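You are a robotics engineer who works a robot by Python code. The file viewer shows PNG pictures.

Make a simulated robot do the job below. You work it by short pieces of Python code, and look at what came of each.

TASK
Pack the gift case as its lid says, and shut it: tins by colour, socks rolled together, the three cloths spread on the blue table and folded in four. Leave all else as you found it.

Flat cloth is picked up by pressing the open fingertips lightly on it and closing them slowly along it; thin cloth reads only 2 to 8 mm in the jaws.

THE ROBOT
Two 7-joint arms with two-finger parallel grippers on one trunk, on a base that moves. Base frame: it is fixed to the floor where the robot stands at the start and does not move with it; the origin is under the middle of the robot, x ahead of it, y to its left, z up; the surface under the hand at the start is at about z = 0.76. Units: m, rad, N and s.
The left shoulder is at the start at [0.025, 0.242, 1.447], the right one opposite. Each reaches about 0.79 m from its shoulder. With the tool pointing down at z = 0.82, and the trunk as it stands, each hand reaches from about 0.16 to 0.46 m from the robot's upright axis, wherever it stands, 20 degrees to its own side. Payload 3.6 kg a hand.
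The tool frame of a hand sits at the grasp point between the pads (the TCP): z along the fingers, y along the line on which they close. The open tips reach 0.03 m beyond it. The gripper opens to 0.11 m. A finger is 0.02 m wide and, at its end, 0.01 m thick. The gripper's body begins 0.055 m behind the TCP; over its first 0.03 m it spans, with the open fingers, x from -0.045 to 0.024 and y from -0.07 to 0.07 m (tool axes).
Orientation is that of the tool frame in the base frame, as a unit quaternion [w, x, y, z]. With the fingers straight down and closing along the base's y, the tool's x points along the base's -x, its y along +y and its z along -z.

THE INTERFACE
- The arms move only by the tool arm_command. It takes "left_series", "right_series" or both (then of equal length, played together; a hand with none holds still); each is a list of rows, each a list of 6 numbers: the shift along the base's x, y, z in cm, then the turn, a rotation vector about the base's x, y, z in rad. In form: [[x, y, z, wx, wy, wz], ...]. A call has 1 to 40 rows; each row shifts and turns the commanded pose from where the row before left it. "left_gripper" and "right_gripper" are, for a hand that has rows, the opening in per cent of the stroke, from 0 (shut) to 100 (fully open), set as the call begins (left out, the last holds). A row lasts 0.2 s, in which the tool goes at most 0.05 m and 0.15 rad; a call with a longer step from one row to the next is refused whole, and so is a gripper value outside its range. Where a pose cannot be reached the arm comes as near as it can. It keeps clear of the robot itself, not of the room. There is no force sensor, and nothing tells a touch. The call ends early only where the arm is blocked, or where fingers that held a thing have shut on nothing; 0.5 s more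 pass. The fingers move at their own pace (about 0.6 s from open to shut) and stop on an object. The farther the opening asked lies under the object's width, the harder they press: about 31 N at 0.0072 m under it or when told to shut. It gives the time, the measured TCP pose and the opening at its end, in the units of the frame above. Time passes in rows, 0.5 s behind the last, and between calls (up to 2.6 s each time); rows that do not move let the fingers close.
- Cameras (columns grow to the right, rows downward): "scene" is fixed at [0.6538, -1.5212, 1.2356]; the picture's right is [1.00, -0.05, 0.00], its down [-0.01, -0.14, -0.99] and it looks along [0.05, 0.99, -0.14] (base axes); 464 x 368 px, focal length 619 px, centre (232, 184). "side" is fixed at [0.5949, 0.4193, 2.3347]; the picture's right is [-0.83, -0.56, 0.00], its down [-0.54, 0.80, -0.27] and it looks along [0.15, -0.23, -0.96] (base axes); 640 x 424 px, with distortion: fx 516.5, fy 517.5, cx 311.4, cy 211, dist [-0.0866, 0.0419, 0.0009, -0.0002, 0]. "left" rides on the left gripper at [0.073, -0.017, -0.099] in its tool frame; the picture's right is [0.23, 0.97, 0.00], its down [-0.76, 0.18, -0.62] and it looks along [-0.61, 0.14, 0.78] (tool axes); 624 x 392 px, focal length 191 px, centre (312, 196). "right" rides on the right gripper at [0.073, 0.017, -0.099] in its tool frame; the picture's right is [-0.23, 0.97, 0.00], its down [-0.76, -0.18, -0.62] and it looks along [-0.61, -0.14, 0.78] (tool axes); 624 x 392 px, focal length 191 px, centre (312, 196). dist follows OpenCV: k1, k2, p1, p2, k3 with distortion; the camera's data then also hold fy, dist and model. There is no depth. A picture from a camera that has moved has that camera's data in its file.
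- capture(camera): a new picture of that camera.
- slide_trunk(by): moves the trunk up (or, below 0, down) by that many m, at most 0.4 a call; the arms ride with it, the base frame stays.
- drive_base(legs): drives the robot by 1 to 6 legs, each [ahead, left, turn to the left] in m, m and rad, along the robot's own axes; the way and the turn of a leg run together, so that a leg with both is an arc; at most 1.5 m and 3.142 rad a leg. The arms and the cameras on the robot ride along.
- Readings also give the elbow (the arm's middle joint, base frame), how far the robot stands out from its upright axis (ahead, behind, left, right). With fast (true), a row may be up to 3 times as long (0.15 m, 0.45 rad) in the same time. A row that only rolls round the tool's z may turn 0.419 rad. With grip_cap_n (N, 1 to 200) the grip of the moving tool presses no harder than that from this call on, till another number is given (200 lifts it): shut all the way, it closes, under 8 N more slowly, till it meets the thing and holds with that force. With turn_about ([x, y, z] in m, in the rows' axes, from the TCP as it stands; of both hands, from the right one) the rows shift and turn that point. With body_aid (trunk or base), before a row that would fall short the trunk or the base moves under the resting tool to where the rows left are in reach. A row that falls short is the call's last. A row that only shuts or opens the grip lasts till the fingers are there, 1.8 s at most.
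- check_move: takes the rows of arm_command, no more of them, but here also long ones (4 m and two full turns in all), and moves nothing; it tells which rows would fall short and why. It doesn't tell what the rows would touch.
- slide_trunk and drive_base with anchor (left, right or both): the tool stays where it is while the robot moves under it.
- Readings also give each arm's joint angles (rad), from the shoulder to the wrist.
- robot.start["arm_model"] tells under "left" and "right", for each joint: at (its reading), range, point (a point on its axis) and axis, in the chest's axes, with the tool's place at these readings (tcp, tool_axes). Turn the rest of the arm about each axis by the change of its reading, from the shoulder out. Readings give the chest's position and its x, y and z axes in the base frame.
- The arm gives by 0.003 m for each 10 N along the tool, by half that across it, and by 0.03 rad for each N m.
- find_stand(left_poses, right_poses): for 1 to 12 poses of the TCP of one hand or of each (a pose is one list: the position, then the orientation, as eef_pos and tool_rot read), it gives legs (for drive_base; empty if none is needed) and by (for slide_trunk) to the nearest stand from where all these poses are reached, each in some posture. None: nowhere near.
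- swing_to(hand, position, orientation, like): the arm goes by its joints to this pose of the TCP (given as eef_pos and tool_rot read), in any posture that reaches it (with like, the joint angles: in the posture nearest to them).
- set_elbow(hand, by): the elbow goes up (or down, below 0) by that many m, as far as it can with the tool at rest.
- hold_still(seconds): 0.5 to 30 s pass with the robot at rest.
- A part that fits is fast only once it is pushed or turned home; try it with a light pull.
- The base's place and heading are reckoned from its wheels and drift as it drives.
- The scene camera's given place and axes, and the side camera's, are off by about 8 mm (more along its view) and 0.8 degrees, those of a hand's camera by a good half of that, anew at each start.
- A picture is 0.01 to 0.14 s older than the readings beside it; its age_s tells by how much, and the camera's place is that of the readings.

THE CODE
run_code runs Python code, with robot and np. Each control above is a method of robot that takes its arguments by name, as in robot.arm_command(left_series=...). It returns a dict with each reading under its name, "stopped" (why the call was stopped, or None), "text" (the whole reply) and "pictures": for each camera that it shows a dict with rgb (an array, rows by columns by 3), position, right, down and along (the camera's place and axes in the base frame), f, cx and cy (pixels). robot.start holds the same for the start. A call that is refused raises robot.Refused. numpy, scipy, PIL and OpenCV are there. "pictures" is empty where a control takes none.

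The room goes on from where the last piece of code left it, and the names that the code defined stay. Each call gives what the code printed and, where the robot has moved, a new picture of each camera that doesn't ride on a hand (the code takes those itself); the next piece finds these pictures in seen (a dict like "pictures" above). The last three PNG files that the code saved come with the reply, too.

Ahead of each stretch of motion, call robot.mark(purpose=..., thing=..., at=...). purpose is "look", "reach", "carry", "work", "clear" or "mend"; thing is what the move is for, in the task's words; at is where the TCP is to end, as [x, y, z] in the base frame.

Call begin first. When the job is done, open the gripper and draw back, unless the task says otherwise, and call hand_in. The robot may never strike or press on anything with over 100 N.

Request:
begin()

```text
The code runs in /workdir/runs/start0.
time: 0.0
left_eef_pos: [0.4716, 0.3408, 1.2851]
left_tool_rot: [0.0, -0.003, 1.0, 0.001]
left_opening: 0.1101
left_joint angles: [1.187, -0.405, 0.897, 1.611, 0.67, 2.857, 0.873]
left_elbow: [0.3041, 0.14, 1.35]
right_eef_pos: [0.4911, -0.1, 1.2859]
right_tool_rot: [0.002, 0.0, 1.0, -0.004]
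right_opening: 0.1101
right_joint angles: [1.829, 0.372, -1.845, 1.452, -1.852, 1.712, -2.634]
right_elbow: [0.318, -0.3289, 1.5128]
trunk travel left (down, up): [-0.561, 0.202]
robot x, y, heading: [0.0005, -0.0022, -0.004]
stands out: [0.54, 0.29, 0.41, 0.4]
chest position: [0.0053, 0.0, 1.4472]
chest axes: [[0.9999, 0.0, -0.0133], [0.0, 1.0, 0.0], [0.0133, 0.0, 0.9999]]
at 0 s; pictures: scene, side
```

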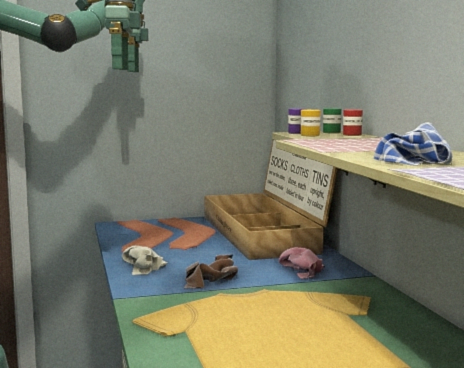

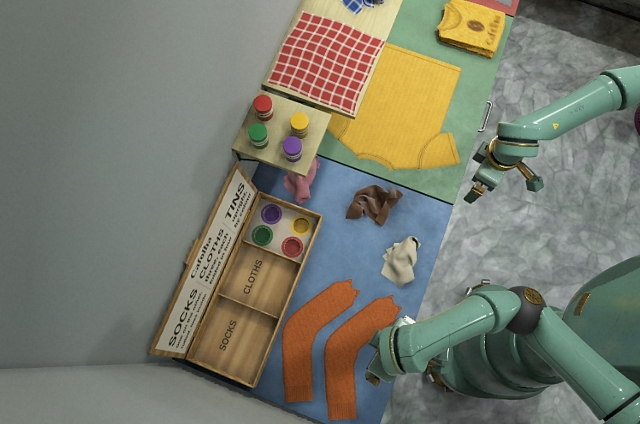

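```python
from PIL import Image
import cv2, json
def save(p, name, s=2, crop=None):
    a = p['rgb'] if isinstance(p, dict) else p
    if crop: a = a[crop[1]:crop[3], crop[0]:crop[2]]
    im = cv2.resize(np.ascontiguousarray(a), None, fx=s, fy=s, interpolation=cv2.INTER_CUBIC)
    Image.fromarray(im).save(name)
print(robot.start.keys())
for k,v in robot.start['pictures'].items():
    print(k, {a:b for a,b in v.items() if a!='rgb'})
print(robot.start['arm_model'])
L=robot.capture(camera='left'); R=robot.capture(camera='right')
print(L['text'])
print({a:b for a,b in L['pictures']['left'].items() if a!='rgb'})
print({a:b for a,b in R['pictures']['right'].items() if a!='rgb'})
save(L['pictures']['left'],'l.png',2); save(R['pictures']['right'],'r.png',2)
save(robot.start['pictures']['side'],'s.png',3,(130,60,480,424))
```

```text
dict_keys(['stopped', 'text', 'time', 'left_eef_pos', 'left_tool_rot', 'left_opening', 'left_joint angles', 'left_elbow', 'right_eef_pos', 'right_tool_rot', 'right_opening', 'right_joint angles', 'right_elbow', 'trunk travel left (down, up)', 'robot x, y, heading', 'stands out', 'chest position', 'chest axes', 'pictures', 'arm_model'])
scene {'position': array([ 0.6538, -1.5212,  1.2356]), 'right': array([ 0.9987, -0.0513,  0.    ]), 'down': array([-0.0071, -0.1382, -0.9904]), 'along': array([ 0.0508,  0.9891, -0.1384]), 'f': 619.2, 'cx': 232.0, 'cy': 184.0, 'age_s': 0.105}
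right {'position': array([ 0.4187, -0.0823,  1.3833]), 'right': array([ 0.2243,  0.9745, -0.0093]), 'down': array([ 0.7606, -0.169 ,  0.6268]), 'along': array([ 0.6093, -0.1476, -0.7791]), 'f': 191.2, 'cx': 312.0, 'cy': 196.0, 'age_s': 0.027}
left {'position': array([0.3984, 0.3232, 1.3839]), 'right': array([-0.2353,  0.972 ,  0.001 ]), 'down': array([0.7605, 0.1835, 0.6229]), 'along': array([ 0.6052,  0.1473, -0.7824]), 'f': 191.2, 'cx': 312.0, 'cy': 196.0, 'age_s': 0.054}
side {'position': array([0.5949, 0.4193, 2.3347]), 'right': array([-0.8279, -0.5609,  0.    ]), 'down': array([-0.5397,  0.7966, -0.2722]), 'along': array([ 0.1527, -0.2253, -0.9622]), 'f': 516.5, 'cx': 311.4, 'cy': 211.0, 'fy': 517.5, 'dist': array([-0.0866,  0.0419,  0.0009, -0.0002,  0.    ]), 'model': 'radial', 'age_s': 0.062}
{'left': {'at': [1.1863, -0.40422, 0.8964, 1.61146, 0.67056, 2.85728, 0.87354], 'range': [[-1.15192, 2.96706], [-0.40143, 2.56563], [-2.56563, 2.56563], [0.03491, 2.51327], [-2.86234, 2.86234], [-2.86234, 2.86234], [-3.00197, 3.00197]], 'point': [[0.0193, 0.1737, 0.0003], [0.0193, 0.2417, 0.0003], [0.0991, 0.2049, -0.032], [0.3004, 0.14, -0.0937], [0.3704, 0.197, -0.0592], [0.4651, 0.3406, 0.0343], [0.4659, 0.3407, -0.0207]], 'axis': [[0.0, -1.0, 0.0], [0.3747, 0.0, 0.9272], [-0.8525, 0.3932, 0.3445], [0.065, -0.5741, 0.8162], [-0.4836, -0.7336, -0.4774], [-0.6674, -0.5607, 0.49], [-0.0141, -0.0014, 0.9999]], 'slides': [False, False, False, False, False, False, False], 'tcp': [0.4678, 0.3409, -0.1557], 'tool_axes': [[-0.9999, -0.006, -0.0141], [-0.006, 1.0, 0.0013], [0.0141, 0.0014, -0.9999]]}, 'right': {'at': [1.82876, 0.37141, -1.84569, 1.45264, -1.85092, 1.71234, -2.63353], 'range': [[-1.15192, 2.96706], [-0.40143, 2.56563], [-2.56563, 2.56563], [0.03491, 2.51327], [-2.86234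, 2.86234], [-2.86234, 2.86234], [-3.00197, 3.00197]], 'point': [[0.0193, -0.1737, 0.0003], [0.0193, -0.2417, 0.0003], [0.1036, -0.2757, 0.0225], [0.3122, -0.3288, 0.0695], [0.384, -0.2643, 0.0637], [0.4839, -0.0982, 0.0356], [0.4849, -0.0988, -0.0194]], 'axis': [[0.0, -1.0, 0.0], [0.2556, 0.0, -0.9668], [0.9009, -0.363, 0.2381], [-0.1507, 0.2529, 0.9557], [0.5105, 0.8478, -0.1438], [-0.4131, 0.7514, -0.5145], [0.0171, -0.0095, -0.9998]], 'slides': [False, False, False, False, False, False, False], 'tcp': [0.4872, -0.1, -0.1544], 'tool_axes': [[-0.9999, -0.0007, -0.0171], [-0.0005, 1.0, -0.0096], [0.0171, -0.0095, -0.9998]]}}
taken
{'position': array([0.3984, 0.3232, 1.3839]), 'right': array([-0.2353,  0.972 ,  0.001 ]), 'down': array([0.7605, 0.1835, 0.6229]), 'along': array([ 0.6052,  0.1473, -0.7824]), 'f': 191.2, 'cx': 312.0, 'cy': 196.0, 'age_s': 0.054}
{'position': array([ 0.4187, -0.0823,  1.3833]), 'right': array([ 0.2243,  0.9745, -0.0093]), 'down': array([ 0.7606, -0.169 ,  0.6268]), 'along': array([ 0.6093, -0.1476, -0.7791]), 'f': 191.2, 'cx': 312.0, 'cy': 196.0, 'age_s': 0.027}
at 0 s; pictures: l.png, r.png, s.png
```

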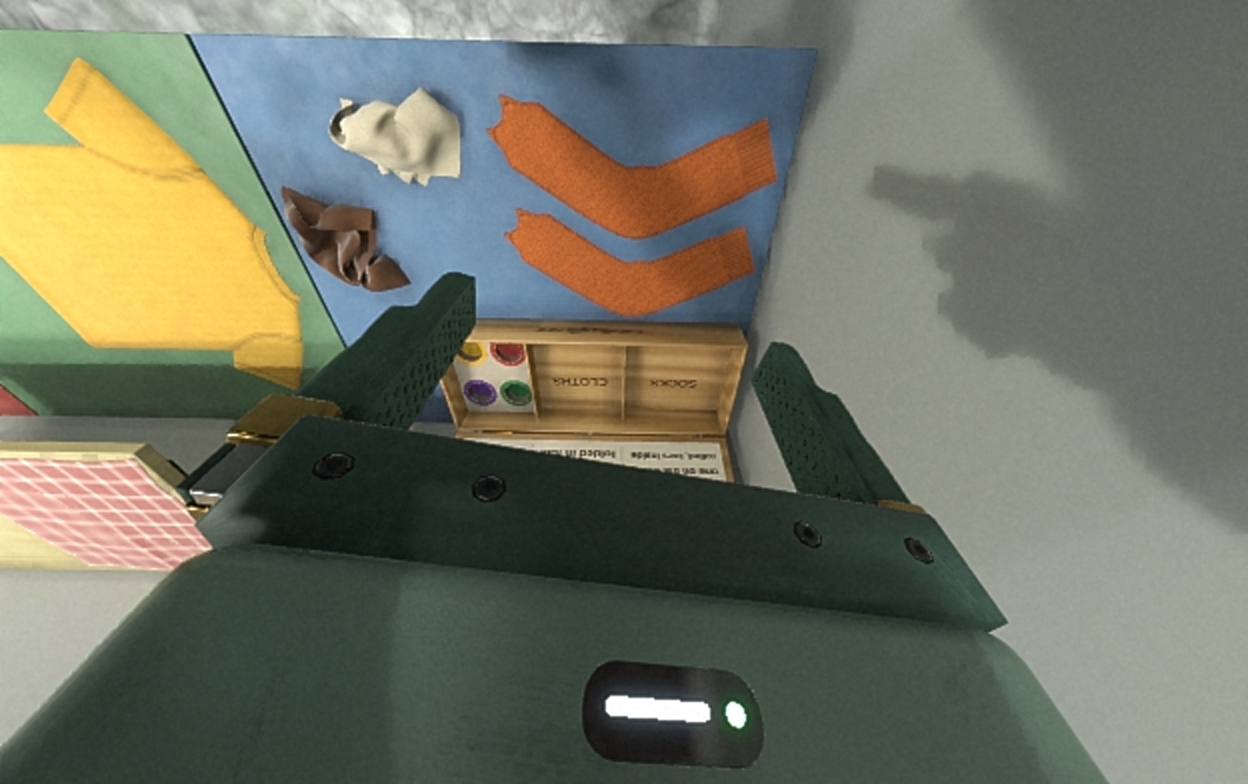

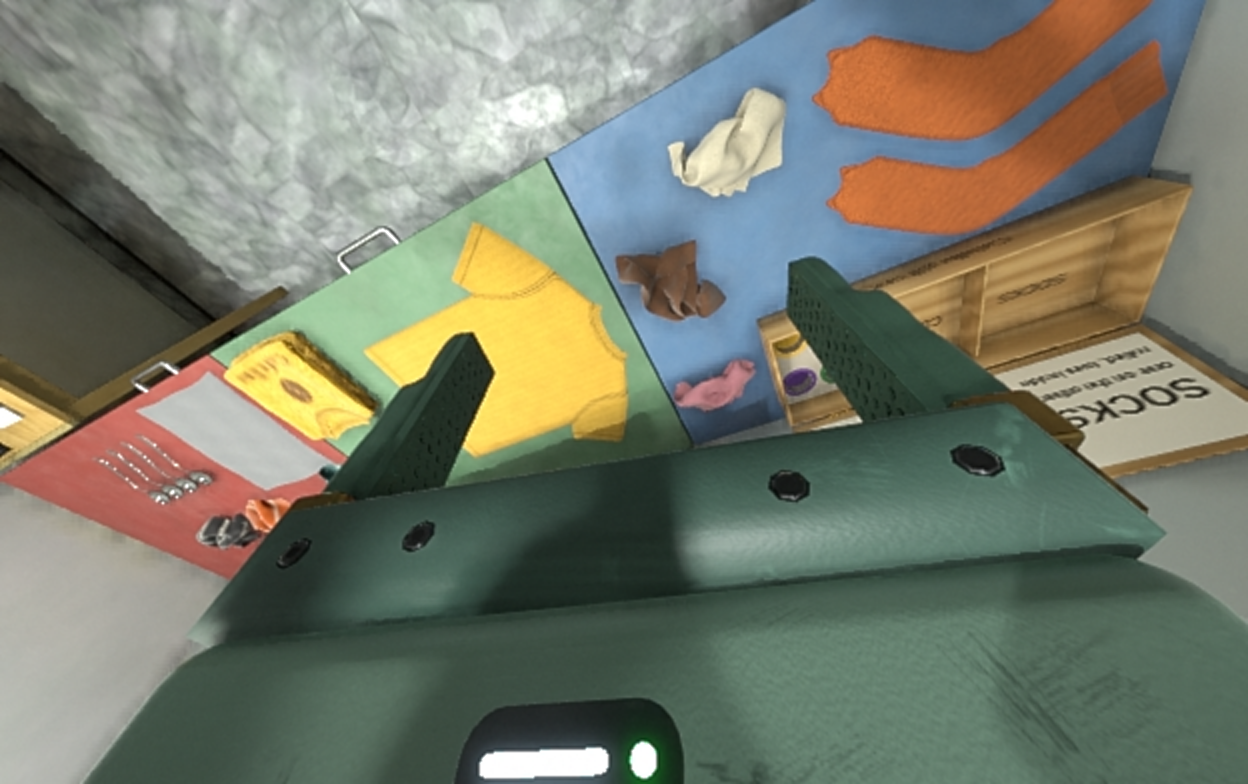

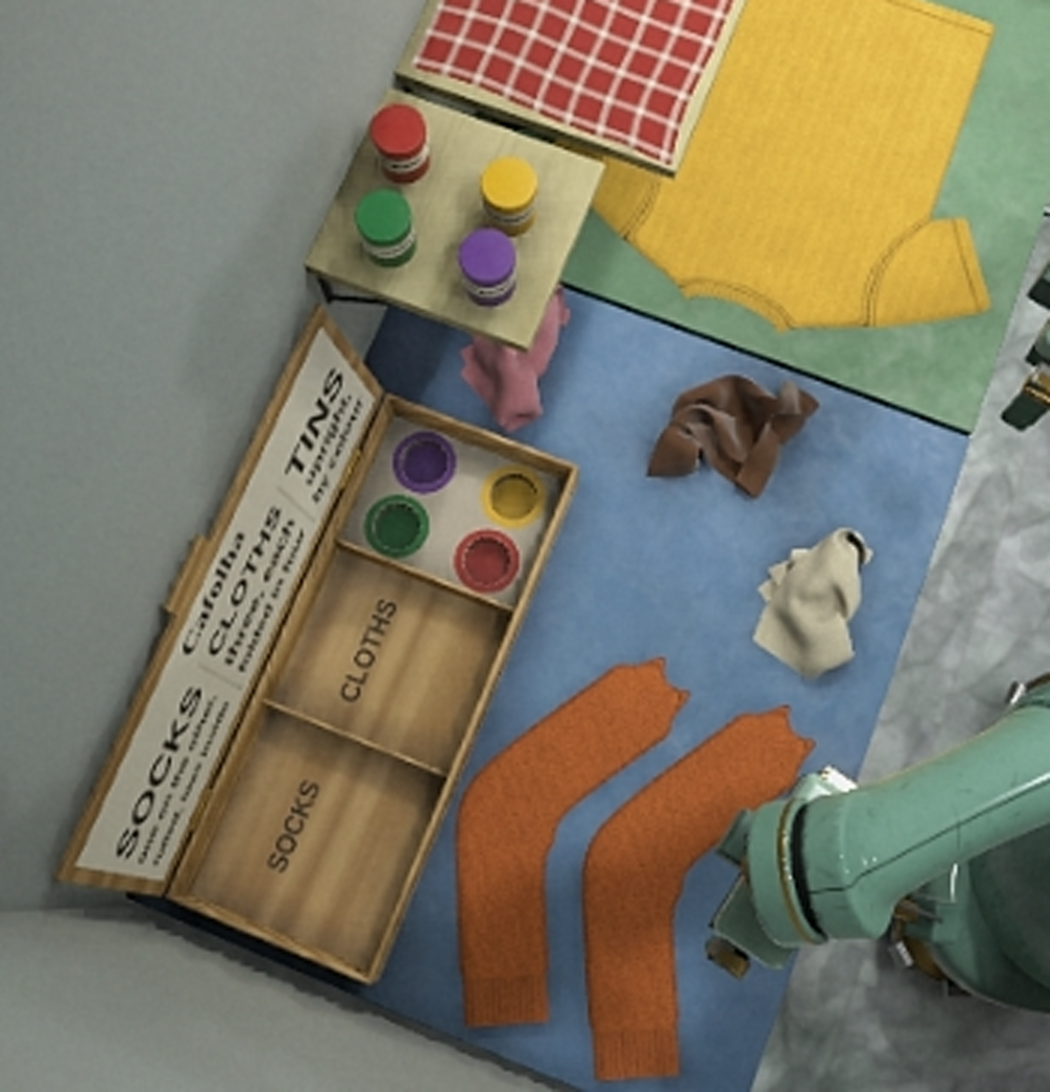

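```python
def ray(p,u,v):
    if 'dist' in p:
        K=np.array([[p['f'],0,p['cx']],[0,p['fy'],p['cy']],[0,0,1]])
        x,y=cv2.undistortPoints(np.array([[[u,v]]],float),K,np.array(p['dist']))[0,0]
    else:
        x=(u-p['cx'])/p['f']; y=(v-p['cy'])/p['f']
    d=p['right']*x+p['down']*y+p['along']
    return np.array(p['position']), d/np.linalg.norm(d)
def hit(p,u,v,z):
    o,d=ray(p,u,v); return o+d*(z-o[2])/d[2]
def proj(p,X):
    X=np.atleast_2d(np.array(X,float))-p['position']
    c=np.stack([X@p['right'],X@p['down'],X@p['along']],1)
    x=c[:,0]/c[:,2]; y=c[:,1]/c[:,2]
    if 'dist' in p:
        k1,k2,p1,p2,k3=p['dist']; r2=x*x+y*y; s=1+k1*r2+k2*r2**2+k3*r2**3
        x,y=x*s+2*p1*x*y+p2*(r2+2*x*x), y*s+p1*(r2+2*y*y)+2*p2*x*y
    uv=np.stack([p['cx']+p['f']*x,p['cy']+p.get('fy',p['f'])*y],1)
    uv[c[:,2]<=0]=-1e4
    return uv
def tri(obs):
    A=np.zeros((3,3)); b=np.zeros(3); rs=[]
    for p,u,v in obs:
        o,d=ray(p,u,v); M=np.eye(3)-np.outer(d,d); A+=M; b+=M@o; rs.append((o,M))
    X=np.linalg.solve(A,b)
    return X,[round(float(np.linalg.norm(M@(X-o))),4) for o,M in rs]
def ortho(p,z,x0,x1,y0,y1,res=0.001,grid=0.05,T=None):
    # picture: up = +x, right = -y
    xs=np.arange(x1,x0,-res); ys=np.arange(y1,y0,-res)
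    X,Y=np.meshgrid(xs,ys,indexing='ij')
    P=np.stack([X.ravel(),Y.ravel(),np.full(X.size,z)],1)
    if T is not None: P=T(P)
    uv=proj(p,P).astype(np.float32)
    im=cv2.remap(np.ascontiguousarray(p['rgb']),uv[:,0].reshape(X.shape),uv[:,1].reshape(X.shape),cv2.INTER_CUBIC)
    if grid:
        ov=im.copy()
        for x in np.arange(np.ceil(x0/grid)*grid,x1,grid):
            r=int(round((x1-x)/res)); cv2.line(ov,(0,r),(im.shape[1],r),(255,255,255),1)
        for y in np.arange(np.ceil(y0/grid)*grid,y1,grid):
            c=int(round((y1-y)/res)); cv2.line(ov,(c,0),(c,im.shape[0]),(255,255,255),1)
        im=cv2.addWeighted(im,0.75,ov,0.25,0)
        for x in np.arange(np.ceil(x0/grid)*grid,x1,grid):
            r=int(round((x1-x)/res)); cv2.putText(im,'%.2f'%x,(2,r+4),0,0.4,(255,255,0),1)
        for y in np.arange(np.ceil(y0/grid)*grid,y1,grid):
            c=int(round((y1-y)/res)); cv2.putText(im,'%.2f'%y,(c-15,12),0,0.4,(255,255,0),1)
    return im
S0=robot.start['pictures']['side']; C0=robot.start['pictures']['scene']; L0=L['pictures']['left']; R0=R['pictures']['right']
Image.fromarray(ortho(S0,0.76,0.2,1.3,-0.4,0.9)).save('o.png')
save(C0,'c.png',4,(80,90,400,330))
Image.fromarray(ortho(L0,0.76,0.2,1.3,-0.4,0.9)).save('o2.png')
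```

```text
at 0 s; pictures: o.png, c.png, o2.png
```

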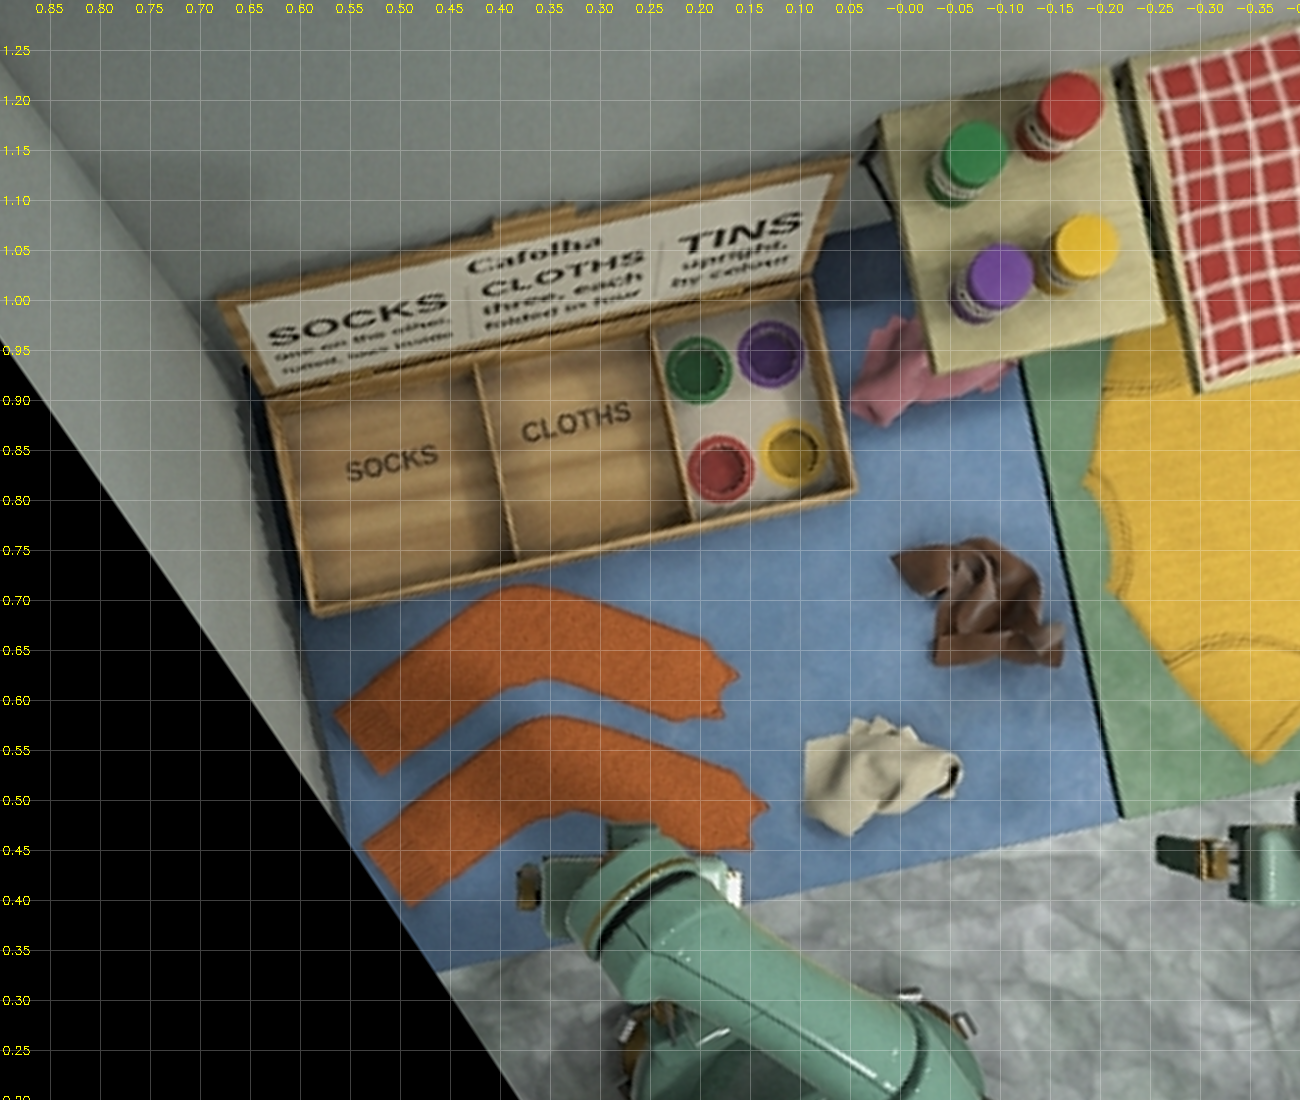

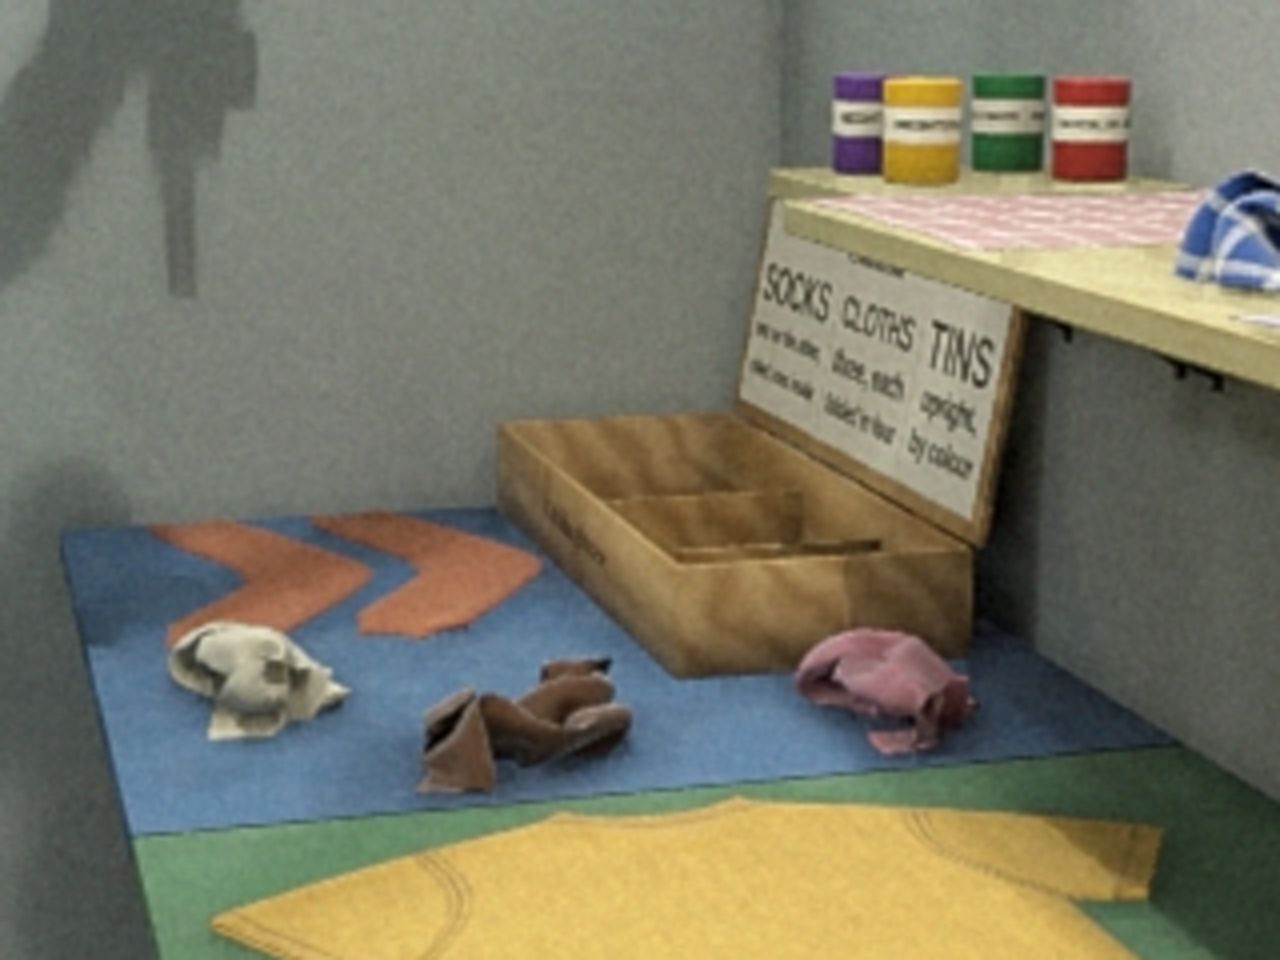

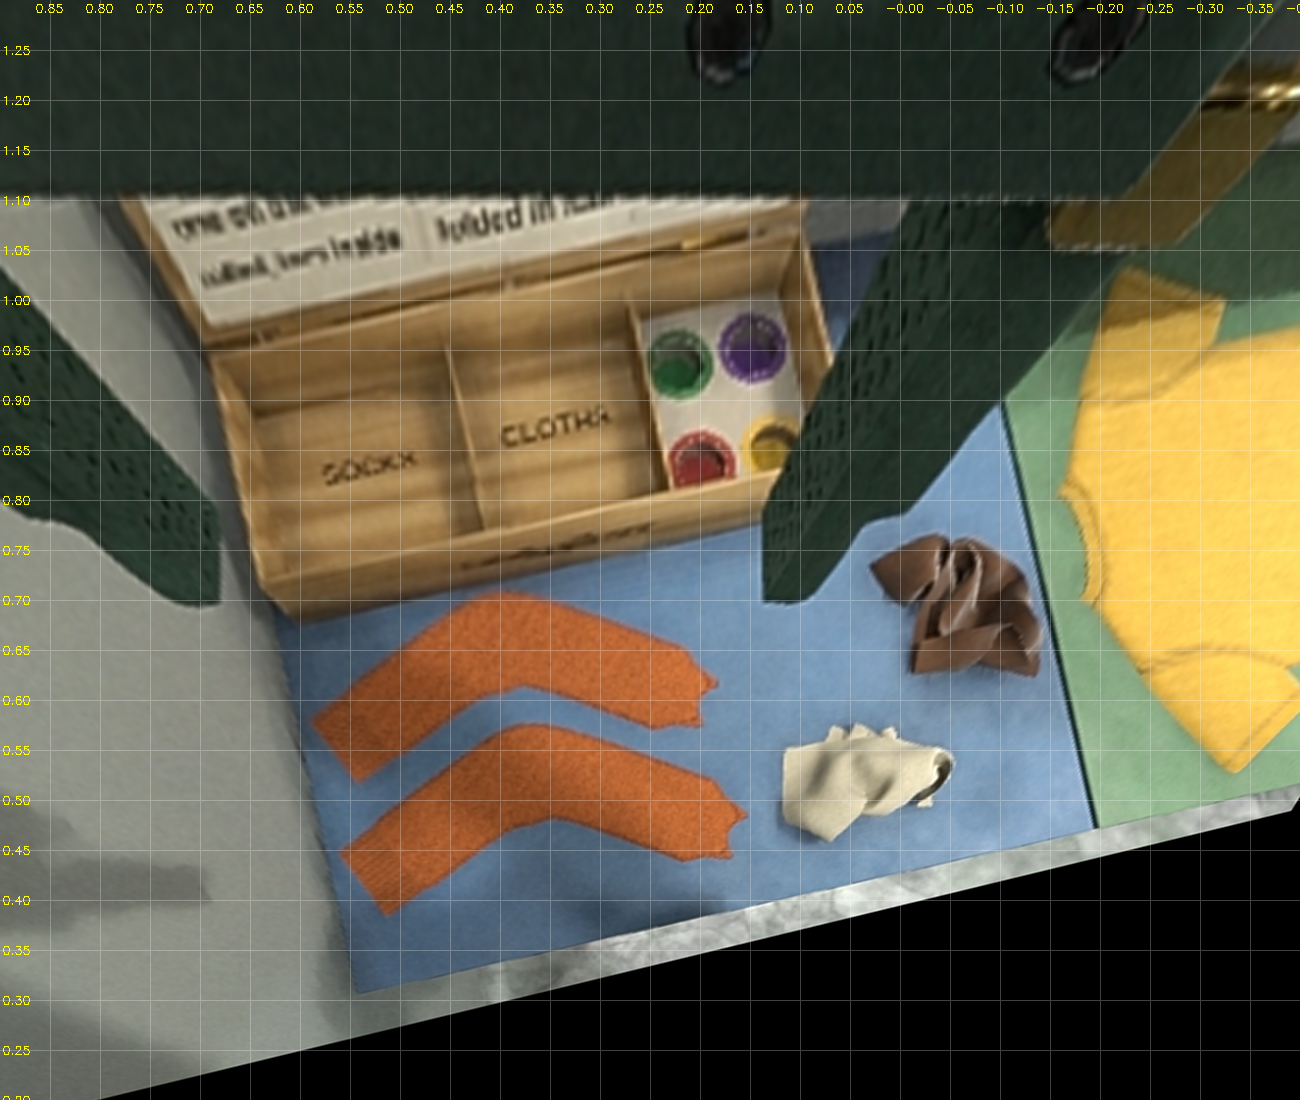

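```python
import time
print([m for m in dir(robot) if not m.startswith('_')])
def avgcap(cam,n=4):
    ps=[robot.capture(camera=cam)['pictures'][cam] for i in range(n)]
    p=dict(ps[-1]); p['rgb']=np.mean([q['rgb'].astype(float) for q in ps],0).round().astype(np.uint8)
    return p
t=time.time()
S0=avgcap('side');C0=avgcap('scene');L0=avgcap('left');R0=avgcap('right')
print(time.time()-t)
def zoom(p,name,crop,s,step=10):
    a=p['rgb'][crop[1]:crop[3],crop[0]:crop[2]]
    im=cv2.resize(np.ascontiguousarray(a),None,fx=s,fy=s,interpolation=cv2.INTER_CUBIC)
    if name: Image.fromarray(im).save(name)
    return im
zoom(S0,'a.png',(140,84,480,424),4)
zoom(L0,'b.png',(80,0,420,250),4)
zoom(R0,'c.png',(250,0,624,260),4);
```

```text
['Refused', 'start']
5.677924156188965
at 0 s; pictures: a.png, b.png, c.png
```

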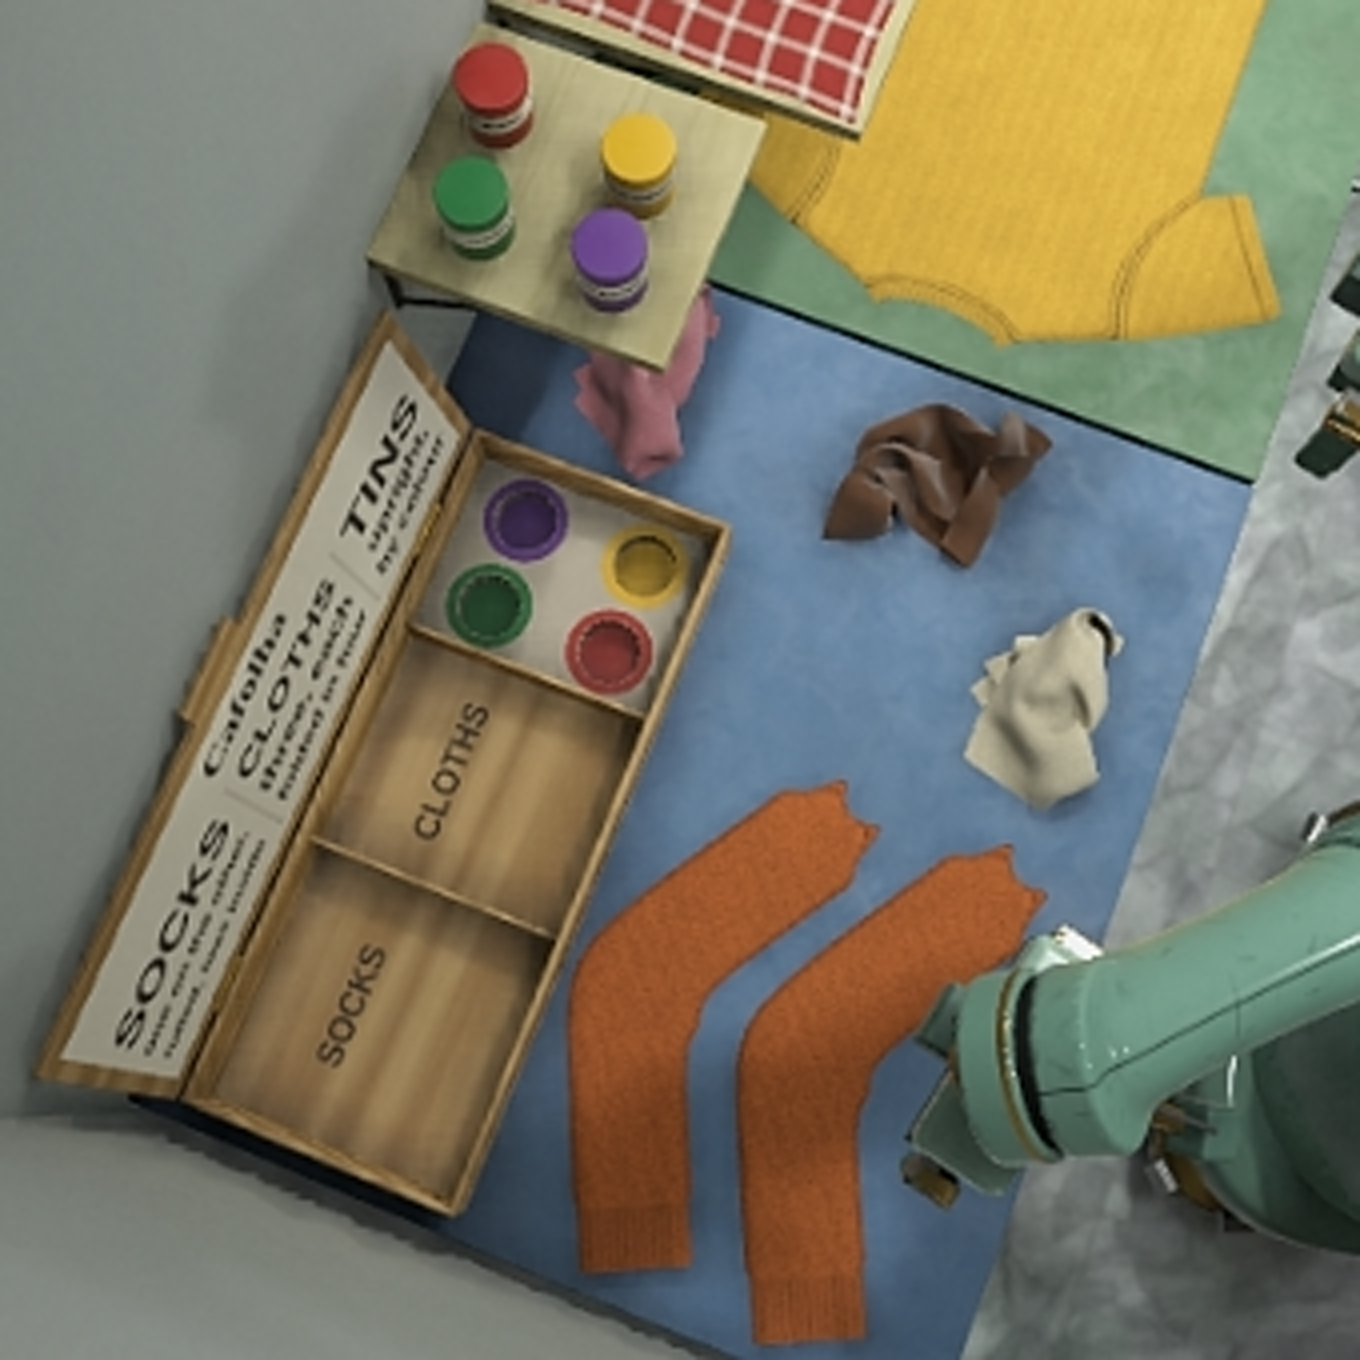

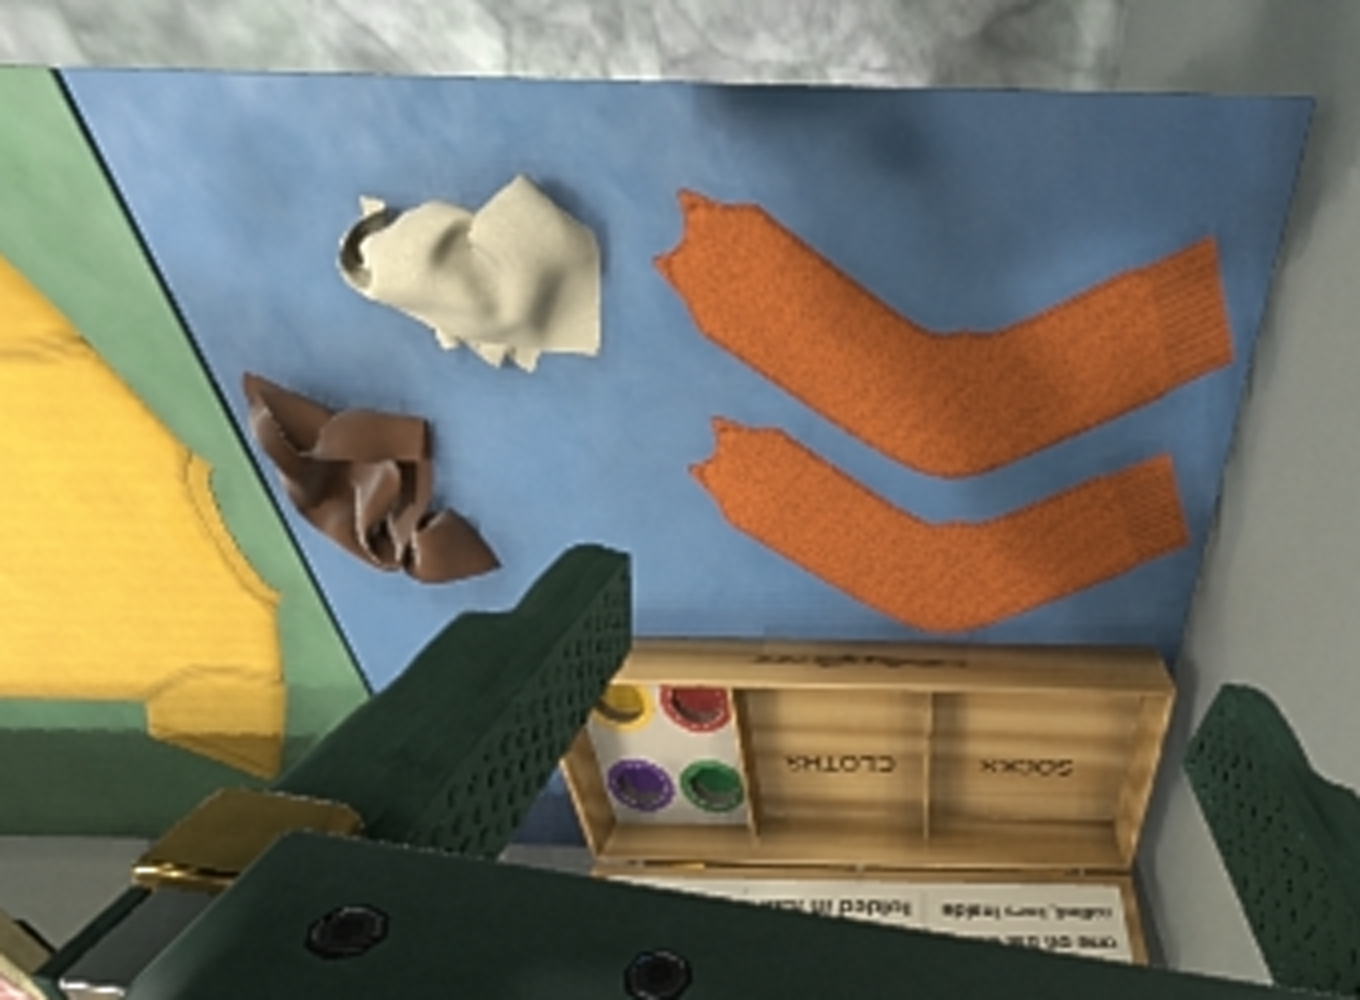

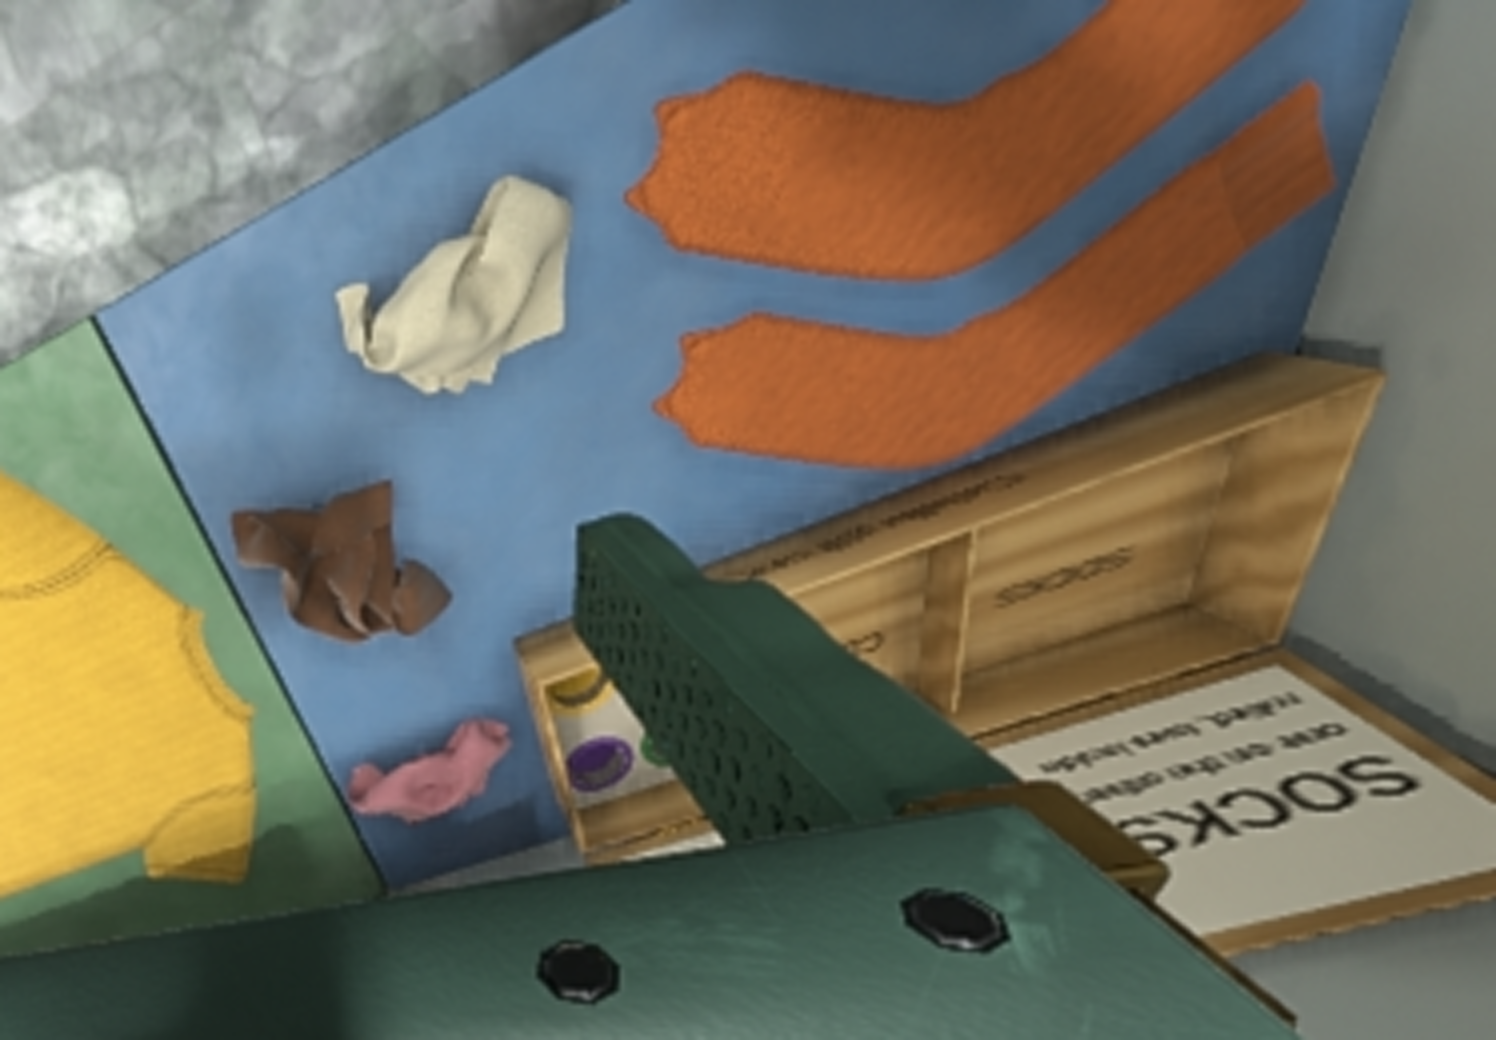

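```python
from scipy.spatial.transform import Rotation as Rot
from scipy.optimize import least_squares
def Z(off,s,d): return {k:(off[0]+v[0]/s,off[1]+v[1]/s) for k,v in d.items()}
oS=Z((140,84),4,dict(J=(1254,486),Af=(1008,846),An=(1047,892),Bf=(841,780),Bn=(880,826),Acf=(755,1343),Acn=(865,1337),Bcf=(581,1272),Bcn=(691,1267),br=(824,538),cr=(964,757),
 bFR=(730,525),bFL=(455,1217),bBL=(185,1100),bBR=(474,428),hP=(526,520),hG=(489,604),hR=(609,652),hY=(644,566),
 tP=(610,245),tY=(639,149),tG=(472,192),tR=(491,78),shFL=(665,365),lidR=(387,312),lidL=(38,1078),sleeve=(1279,316)))
oL=Z((80,0),4,dict(J=(55,68),An=(682,189),Af=(654,261),Bn=(715,417),Bf=(689,469),Acn=(1213,237),Acf=(1233,360),Bcn=(1170,455),Bcf=(1189,542),br=(501,567),cr=(599,353),bFL=(1175,692),bBL=(1133,868),bBR=(593,872),hP=(639,786),hG=(712,786),hR=(695,706),TFL=(1315,98)))
oL['sleeve']=(79/2,57/2)
oR=Z((250,0),4,dict(J=(94,316),An=(658,101),Af=(625,199),Bn=(684,335),Bf=(653,406),Bcn=(1313,81),Bcf=(1334,186),br=(453,597),cr=(563,332),bFL=(1385,374),bBL=(1279,645),bFR=(519,648),bBR=(585,852),hP=(599,764),JB=(387,893)))
oR['sleeve']=(475/2,222/2)
oC=Z((80,90),4,dict(J=(134,836),TFL=(61,531),bFR=(678,565),bFL=(499,424),bBR=(972,547),JB=(1182,745),tY=(923,80),tG=(1008,75),tR=(1092,80),tP=(869,75),shFL=(770,171),sleeve=(210,924),cr=(352,692)))
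del oC['cr']
def corr(p,x):
    Rm=Rot.from_rotvec(x[3:6]).as_matrix(); B=np.stack([p['right'],p['down'],p['along']],1)
    B2=B@Rm; q=dict(p); q['position']=p['position']+B@x[:3]; q['right'],q['down'],q['along']=B2.T
    return q
views=[('side',S0,oS),('left',L0,oL),('right',R0,oR),('scene',C0,oC)]
cams=['side','left','right','scene']
flat=['J','Af','An','Bf','Bn','Acf','Acn','Bcf','Bcn','TFL','JB','sleeve']
def bundle(views,flat,extra=None,verbose=True):
    names=sorted({k for _,_,o in views for k in o if sum(k in oo for _,_,oo in views)>=2})
    X0=np.array([tri([(p,*o[k]) for _,p,o in views if k in o])[0] for k in names])
    sig={'side':[.006,.006,.012,.010,.010,.010],'scene':[.006,.006,.012,.010,.010,.010],'left':[.004]*3+[.006]*3,'right':[.004]*3+[.006]*3}
    nv=len(views)
    def un(x): return {c:x[6*i:6*i+6] for i,c in enumerate(cams)},x[24],x[25:25+6*nv].reshape(-1,6),dict(zip(names,x[25+6*nv:].reshape(-1,3)))
    def res(x):
        cc,z0,pv,P=un(x); r=[]
        for c in cams: r+=list(cc[c]/sig[c])
        r.append((z0-0.76)/0.01)
        for i,(c,p,o) in enumerate(views):
            r+=list(pv[i]/(np.array([.002]*3+[.003]*3) if c in('left','right') else 1e-4))
            q=corr(p,cc[c]+pv[i]); ks=[k for k in o if k in P]
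            r+=list(((proj(q,[P[k] for k in ks])-np.array([o[k] for k in ks]))/0.5).ravel())
        for k in flat:
            if k in P: r.append((P[k][2]-z0-(0 if k in('J','TFL','JB') else 0.002))/0.002)
        for grp in (['bFR','bFL','bBL','bBR'],['tP','tY','tG','tR'],['hP','hG','hR','hY']):
            zs=np.array([P[k][2] for k in grp if k in P]); r+=list((zs-zs.mean())/0.001)
        if extra: r+=list(extra(P,z0))
        return np.array(r)
    s=least_squares(res,np.r_[np.zeros(24),0.76,np.zeros(6*nv),X0.ravel()],loss='soft_l1',x_scale=0.01)
    cc,z0,pv,P=un(s.x)
    if verbose:
        print('z0',z0,'cost',s.cost)
        for c in cams: print(c,cc[c].round(4))
        for k in names: print(k,P[k].round(4),[ (c[0:2],np.round(proj(corr(p,cc[c]+pv[i]),P[k])[0]-o[k],1).tolist()) for i,(c,p,o) in enumerate(views) if k in o])
    return cc,z0,pv,P
CC,z0,pv,P=bundle(views,flat)
```

```text
z0 0.7606832225095351 cost 49.57519585110374
side [ 0.0005  0.0018 -0.0109 -0.0077 -0.0008  0.0065]
left [-0.0029  0.0007 -0.0016  0.0036 -0.0048  0.0006]
right [ 0.0013 -0.0026  0.0007  0.0023  0.0016  0.0025]
scene [ 0.004   0.0008  0.0031 -0.0273  0.0019 -0.002 ]
Acf [0.4474 0.5554 0.7626] [('si', [0.1, 0.1]), ('le', [-0.0, 0.1])]
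Acn [0.3839 0.5081 0.7628] [('si', [-0.1, 0.0]), ('le', [-0.1, -0.1])]
Af [0.4836 0.1483 0.7627] [('si', [0.2, -0.2]), ('le', [0.2, 0.2]), ('ri', [-0.0, -0.1])]
An [0.4398 0.1642 0.7627] [('si', [-0.0, 0.7]), ('le', [-0.2, -0.1]), ('ri', [-0.0, 0.2])]
Bcf [0.5784 0.5842 0.7625] [('si', [0.6, 0.1]), ('le', [0.3, 0.1]), ('ri', [-0.1, 0.3])]
Bcn [0.5168 0.5379 0.7649] [('si', [-0.5, -0.0]), ('le', [0.1, -0.3]), ('ri', [-0.2, -0.1])]
Bf [0.6158 0.1771 0.7627] [('si', [0.5, 0.2]), ('le', [0.2, 0.2]), ('ri', [-0.2, 0.2])]
Bn [0.5723 0.1935 0.7632] [('si', [-0.2, 1.0]), ('le', [-0.2, -0.0]), ('ri', [-0.2, 0.1])]
J [ 0.4684 -0.2056  0.7595] [('si', [-0.1, -0.1]), ('le', [-0.1, -0.3]), ('ri', [0.2, -0.1]), ('sc', [0.4, -0.1])]
JB [ 1.0895 -0.0738  0.7601] [('ri', [-0.1, -0.8]), ('sc', [0.2, -0.3])]
TFL [0.3063 0.5381 0.7602] [('le', [-0.0, 0.1]), ('sc', [-0.1, -0.1])]
bBL [0.8789 0.6392 0.8384] [('si', [-0.1, 0.0]), ('le', [-0.8, 0.5]), ('ri', [0.1, -0.7])]
bBR [0.995  0.1187 0.839 ] [('si', [-0.1, -0.0]), ('le', [0.4, -2.0]), ('ri', [-0.3, 0.3]), ('sc', [0.0, 0.1])]
bFL [0.6757 0.5945 0.838 ] [('si', [-0.1, -0.8]), ('le', [-0.1, -0.3]), ('ri', [0.5, 0.2]), ('sc', [-0.1, 0.0])]
bFR [0.789  0.0726 0.8385] [('si', [0.4, -0.2]), ('ri', [4.2, 9.0]), ('sc', [-0.2, 0.6])]
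br [0.733  0.0244 0.7646] [('si', [-0.4, -0.1]), ('le', [-0.3, -0.0]), ('ri', [0.1, -0.4])]
cr [0.5488 0.1106 0.7655] [('si', [-0.2, -0.1]), ('le', [-0.1, 0.3]), ('ri', [-0.0, -0.8])]
hG [0.9162 0.2174 0.7855] [('si', [0.2, 0.1]), ('le', [-0.0, 0.6])]
hP [0.9311 0.1467 0.7857] [('si', [0.1, 0.1]), ('le', [0.2, 0.2]), ('ri', [-0.2, 0.0])]
hR [0.8191 0.1968 0.7858] [('si', [-0.1, -0.2]), ('le', [0.2, -0.3])]
shFL [0.8472 0.0698 1.1011] [('si', [0.1, 0.1]), ('sc', [0.1, -0.0])]
sleeve [ 0.5231 -0.3426  0.7627] [('si', [-0.1, -0.2]), ('le', [0.1, 0.0]), ('ri', [-0.0, -0.0]), ('sc', [-0.2, -0.0])]
tG [0.9979 0.0597 1.1632] [('si', [0.0, 0.0]), ('sc', [0.0, -0.1])]
tP [0.906  0.0417 1.1636] [('si', [0.1, 0.2]), ('sc', [0.2, 0.1])]
tR [ 1.0341 -0.011   1.1632] [('si', [-0.1, -0.2]), ('sc', [-0.2, -0.0])]
tY [ 0.9281 -0.0219  1.1635] [('si', [-0.1, -0.1]), ('sc', [-0.1, 0.1])]
at 0 s; pictures: none, as the robot has not moved
```

```python
del oR['bFR']
CC,z0,pv,P=bundle(views,flat,verbose=False)
TH=np.arctan2(P['J'][0]-P['TFL'][0],P['TFL'][1]-P['J'][1]); print(TH,z0)
RT=Rot.from_rotvec([0,0,TH]); RTm=RT.as_matrix()
def W(*a):
    a=np.array(a[0] if len(a)==1 else a,float); return a@RTm.T
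def U(a): return np.array(a,float)@RTm
for k in P: print(k,U(P[k]).round(4))
RD=Rot.from_matrix(np.diag([-1,1,-1.]))
def q_of(R): x=R.as_quat(); return [x[3],x[0],x[1],x[2]]
def R_of(q): return Rot.from_quat([q[1],q[2],q[3],q[0]])
def ori(yaw=0,pitch=0,roll=0):
    # in the table frame, degrees. pitch>0: fingers lean forward (towards +u when yaw=0); roll>0: fingers lean to the left
    return RT*Rot.from_euler('z',yaw,degrees=True)*Rot.from_euler('y',-pitch,degrees=True)*Rot.from_euler('x',roll,degrees=True)*RD
def pose(p,R): return list(map(float,W(p)))+list(map(float,q_of(R)))
for nm,h,p,R in [('sock','left',(0.6,0.1,0.79),ori()),('sock','right',(0.6,0.1,0.79),ori()),('hole','right',(0.94,0.0,0.83),ori()),('hole30','right',(0.94,0.0,0.83),ori(0,30)),('tin','right',(1.0,-0.23,1.15),ori()),('tin30','right',(1.0,-0.23,1.15),ori(0,30))]:
    r=robot.find_stand(**{h+'_poses':[pose(p,R)]}); print(nm,h,r['text'])
```

```text
0.21497095930306448 0.7610187034018355
Acf [0.5554 0.4485 0.7629]
Acn [0.4833 0.4159 0.7632]
Af [0.504  0.0429 0.7629]
An [0.4647 0.0677 0.7629]
Bcf [0.6896 0.4488 0.7629]
Bcn [0.6195 0.4166 0.7654]
Bf [0.6393 0.0429 0.7629]
Bn [0.6003 0.0681 0.7634]
J [ 0.4138 -0.2993  0.7599]
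JB [ 1.0488 -0.3032  0.7608]
TFL [0.4138 0.4617 0.7608]
bBL [0.9948 0.4382 0.8396]
bBR [ 0.9973 -0.0949  0.84  ]
bFL [0.7868 0.4378 0.8391]
bFR [ 0.7873 -0.0946  0.84  ]
br [ 0.7214 -0.1313  0.7642]
cr [ 0.5597 -0.0079  0.7653]
hG [0.9415 0.0183 0.7854]
hP [ 0.941  -0.054   0.7856]
hR [0.8423 0.0188 0.7857]
shFL [ 0.8427 -0.1111  1.1021]
sleeve [ 0.4381 -0.4445  0.763 ]
tG [ 0.9876 -0.153   1.1642]
tP [ 0.894  -0.151   1.1646]
tR [ 1.0079 -0.2297  1.1642]
tY [ 0.9021 -0.2178  1.1644]
sock left legs: []
by: -0.4
sock right legs: [[0.075, 0.15, 0.0]]
by: -0.4
hole right legs: [[0.3, 0.225, 0.0], [0.0, 0.0, 0.524]]
by: -0.3
hole30 right legs: [[0.3, 0.15, 0.0], [0.0, 0.0, 0.262]]
by: -0.3
tin right legs: [[0.3, 0.0, 0.0], [0.0, 0.0, 1.047]]
by: -0.1
tin30 right legs: [[0.3, 0.075, 0.0], [0.0, 0.0, 0.524]]
by: -0.3
at 0 s; pictures: scene, side
```

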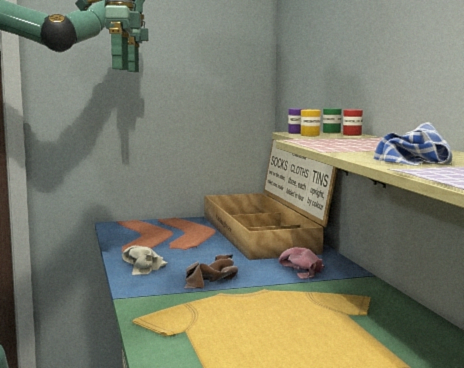

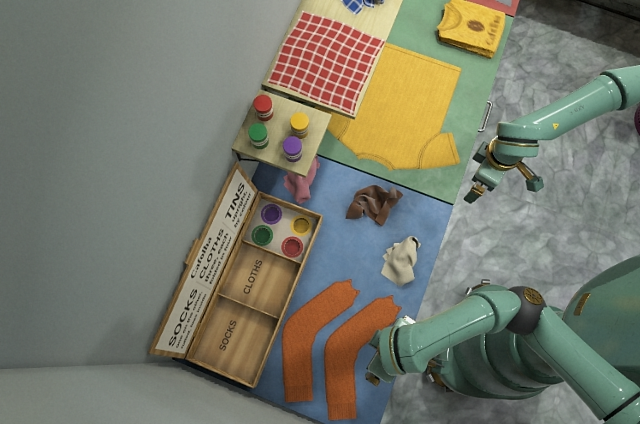

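```python
zoom(S0,'a.png',(360,130,640,424),4)
a=C0['rgb'].astype(float)/255
zoom({'rgb':(a**0.6*255).astype(np.uint8)},'b.png',(0,100,200,368),4)
a=R0['rgb'].astype(float)/255
zoom({'rgb':(a**0.6*255).astype(np.uint8)},'c.png',(0,0,450,300),3)
S0c=corr(S0,CC['side'])
for u,v in [(428,370),(482,282),(500,397),(443,388)]:
    print([U(hit(S0c,u,v,z)).round(3) for z in (0.05,0.2,0.4,0.7)])
```

```text
[array([0.18 , 0.179, 0.05 ]), array([0.212, 0.186, 0.2  ]), array([0.254, 0.195, 0.4  ]), array([0.318, 0.209, 0.7  ])]
[array([ 0.072, -0.268,  0.05 ]), array([ 0.111, -0.232,  0.2  ]), array([ 0.163, -0.184,  0.4  ]), array([ 0.241, -0.111,  0.7  ])]
[array([-0.146,  0.175,  0.05 ]), array([-0.093,  0.182,  0.2  ]), array([-0.022,  0.192,  0.4  ]), array([0.085, 0.206, 0.7  ])]
[array([0.096, 0.226, 0.05 ]), array([0.133, 0.23 , 0.2  ]), array([0.183, 0.236, 0.4  ]), array([0.258, 0.243, 0.7  ])]
at 0 s; pictures: a.png, b.png, c.png
```

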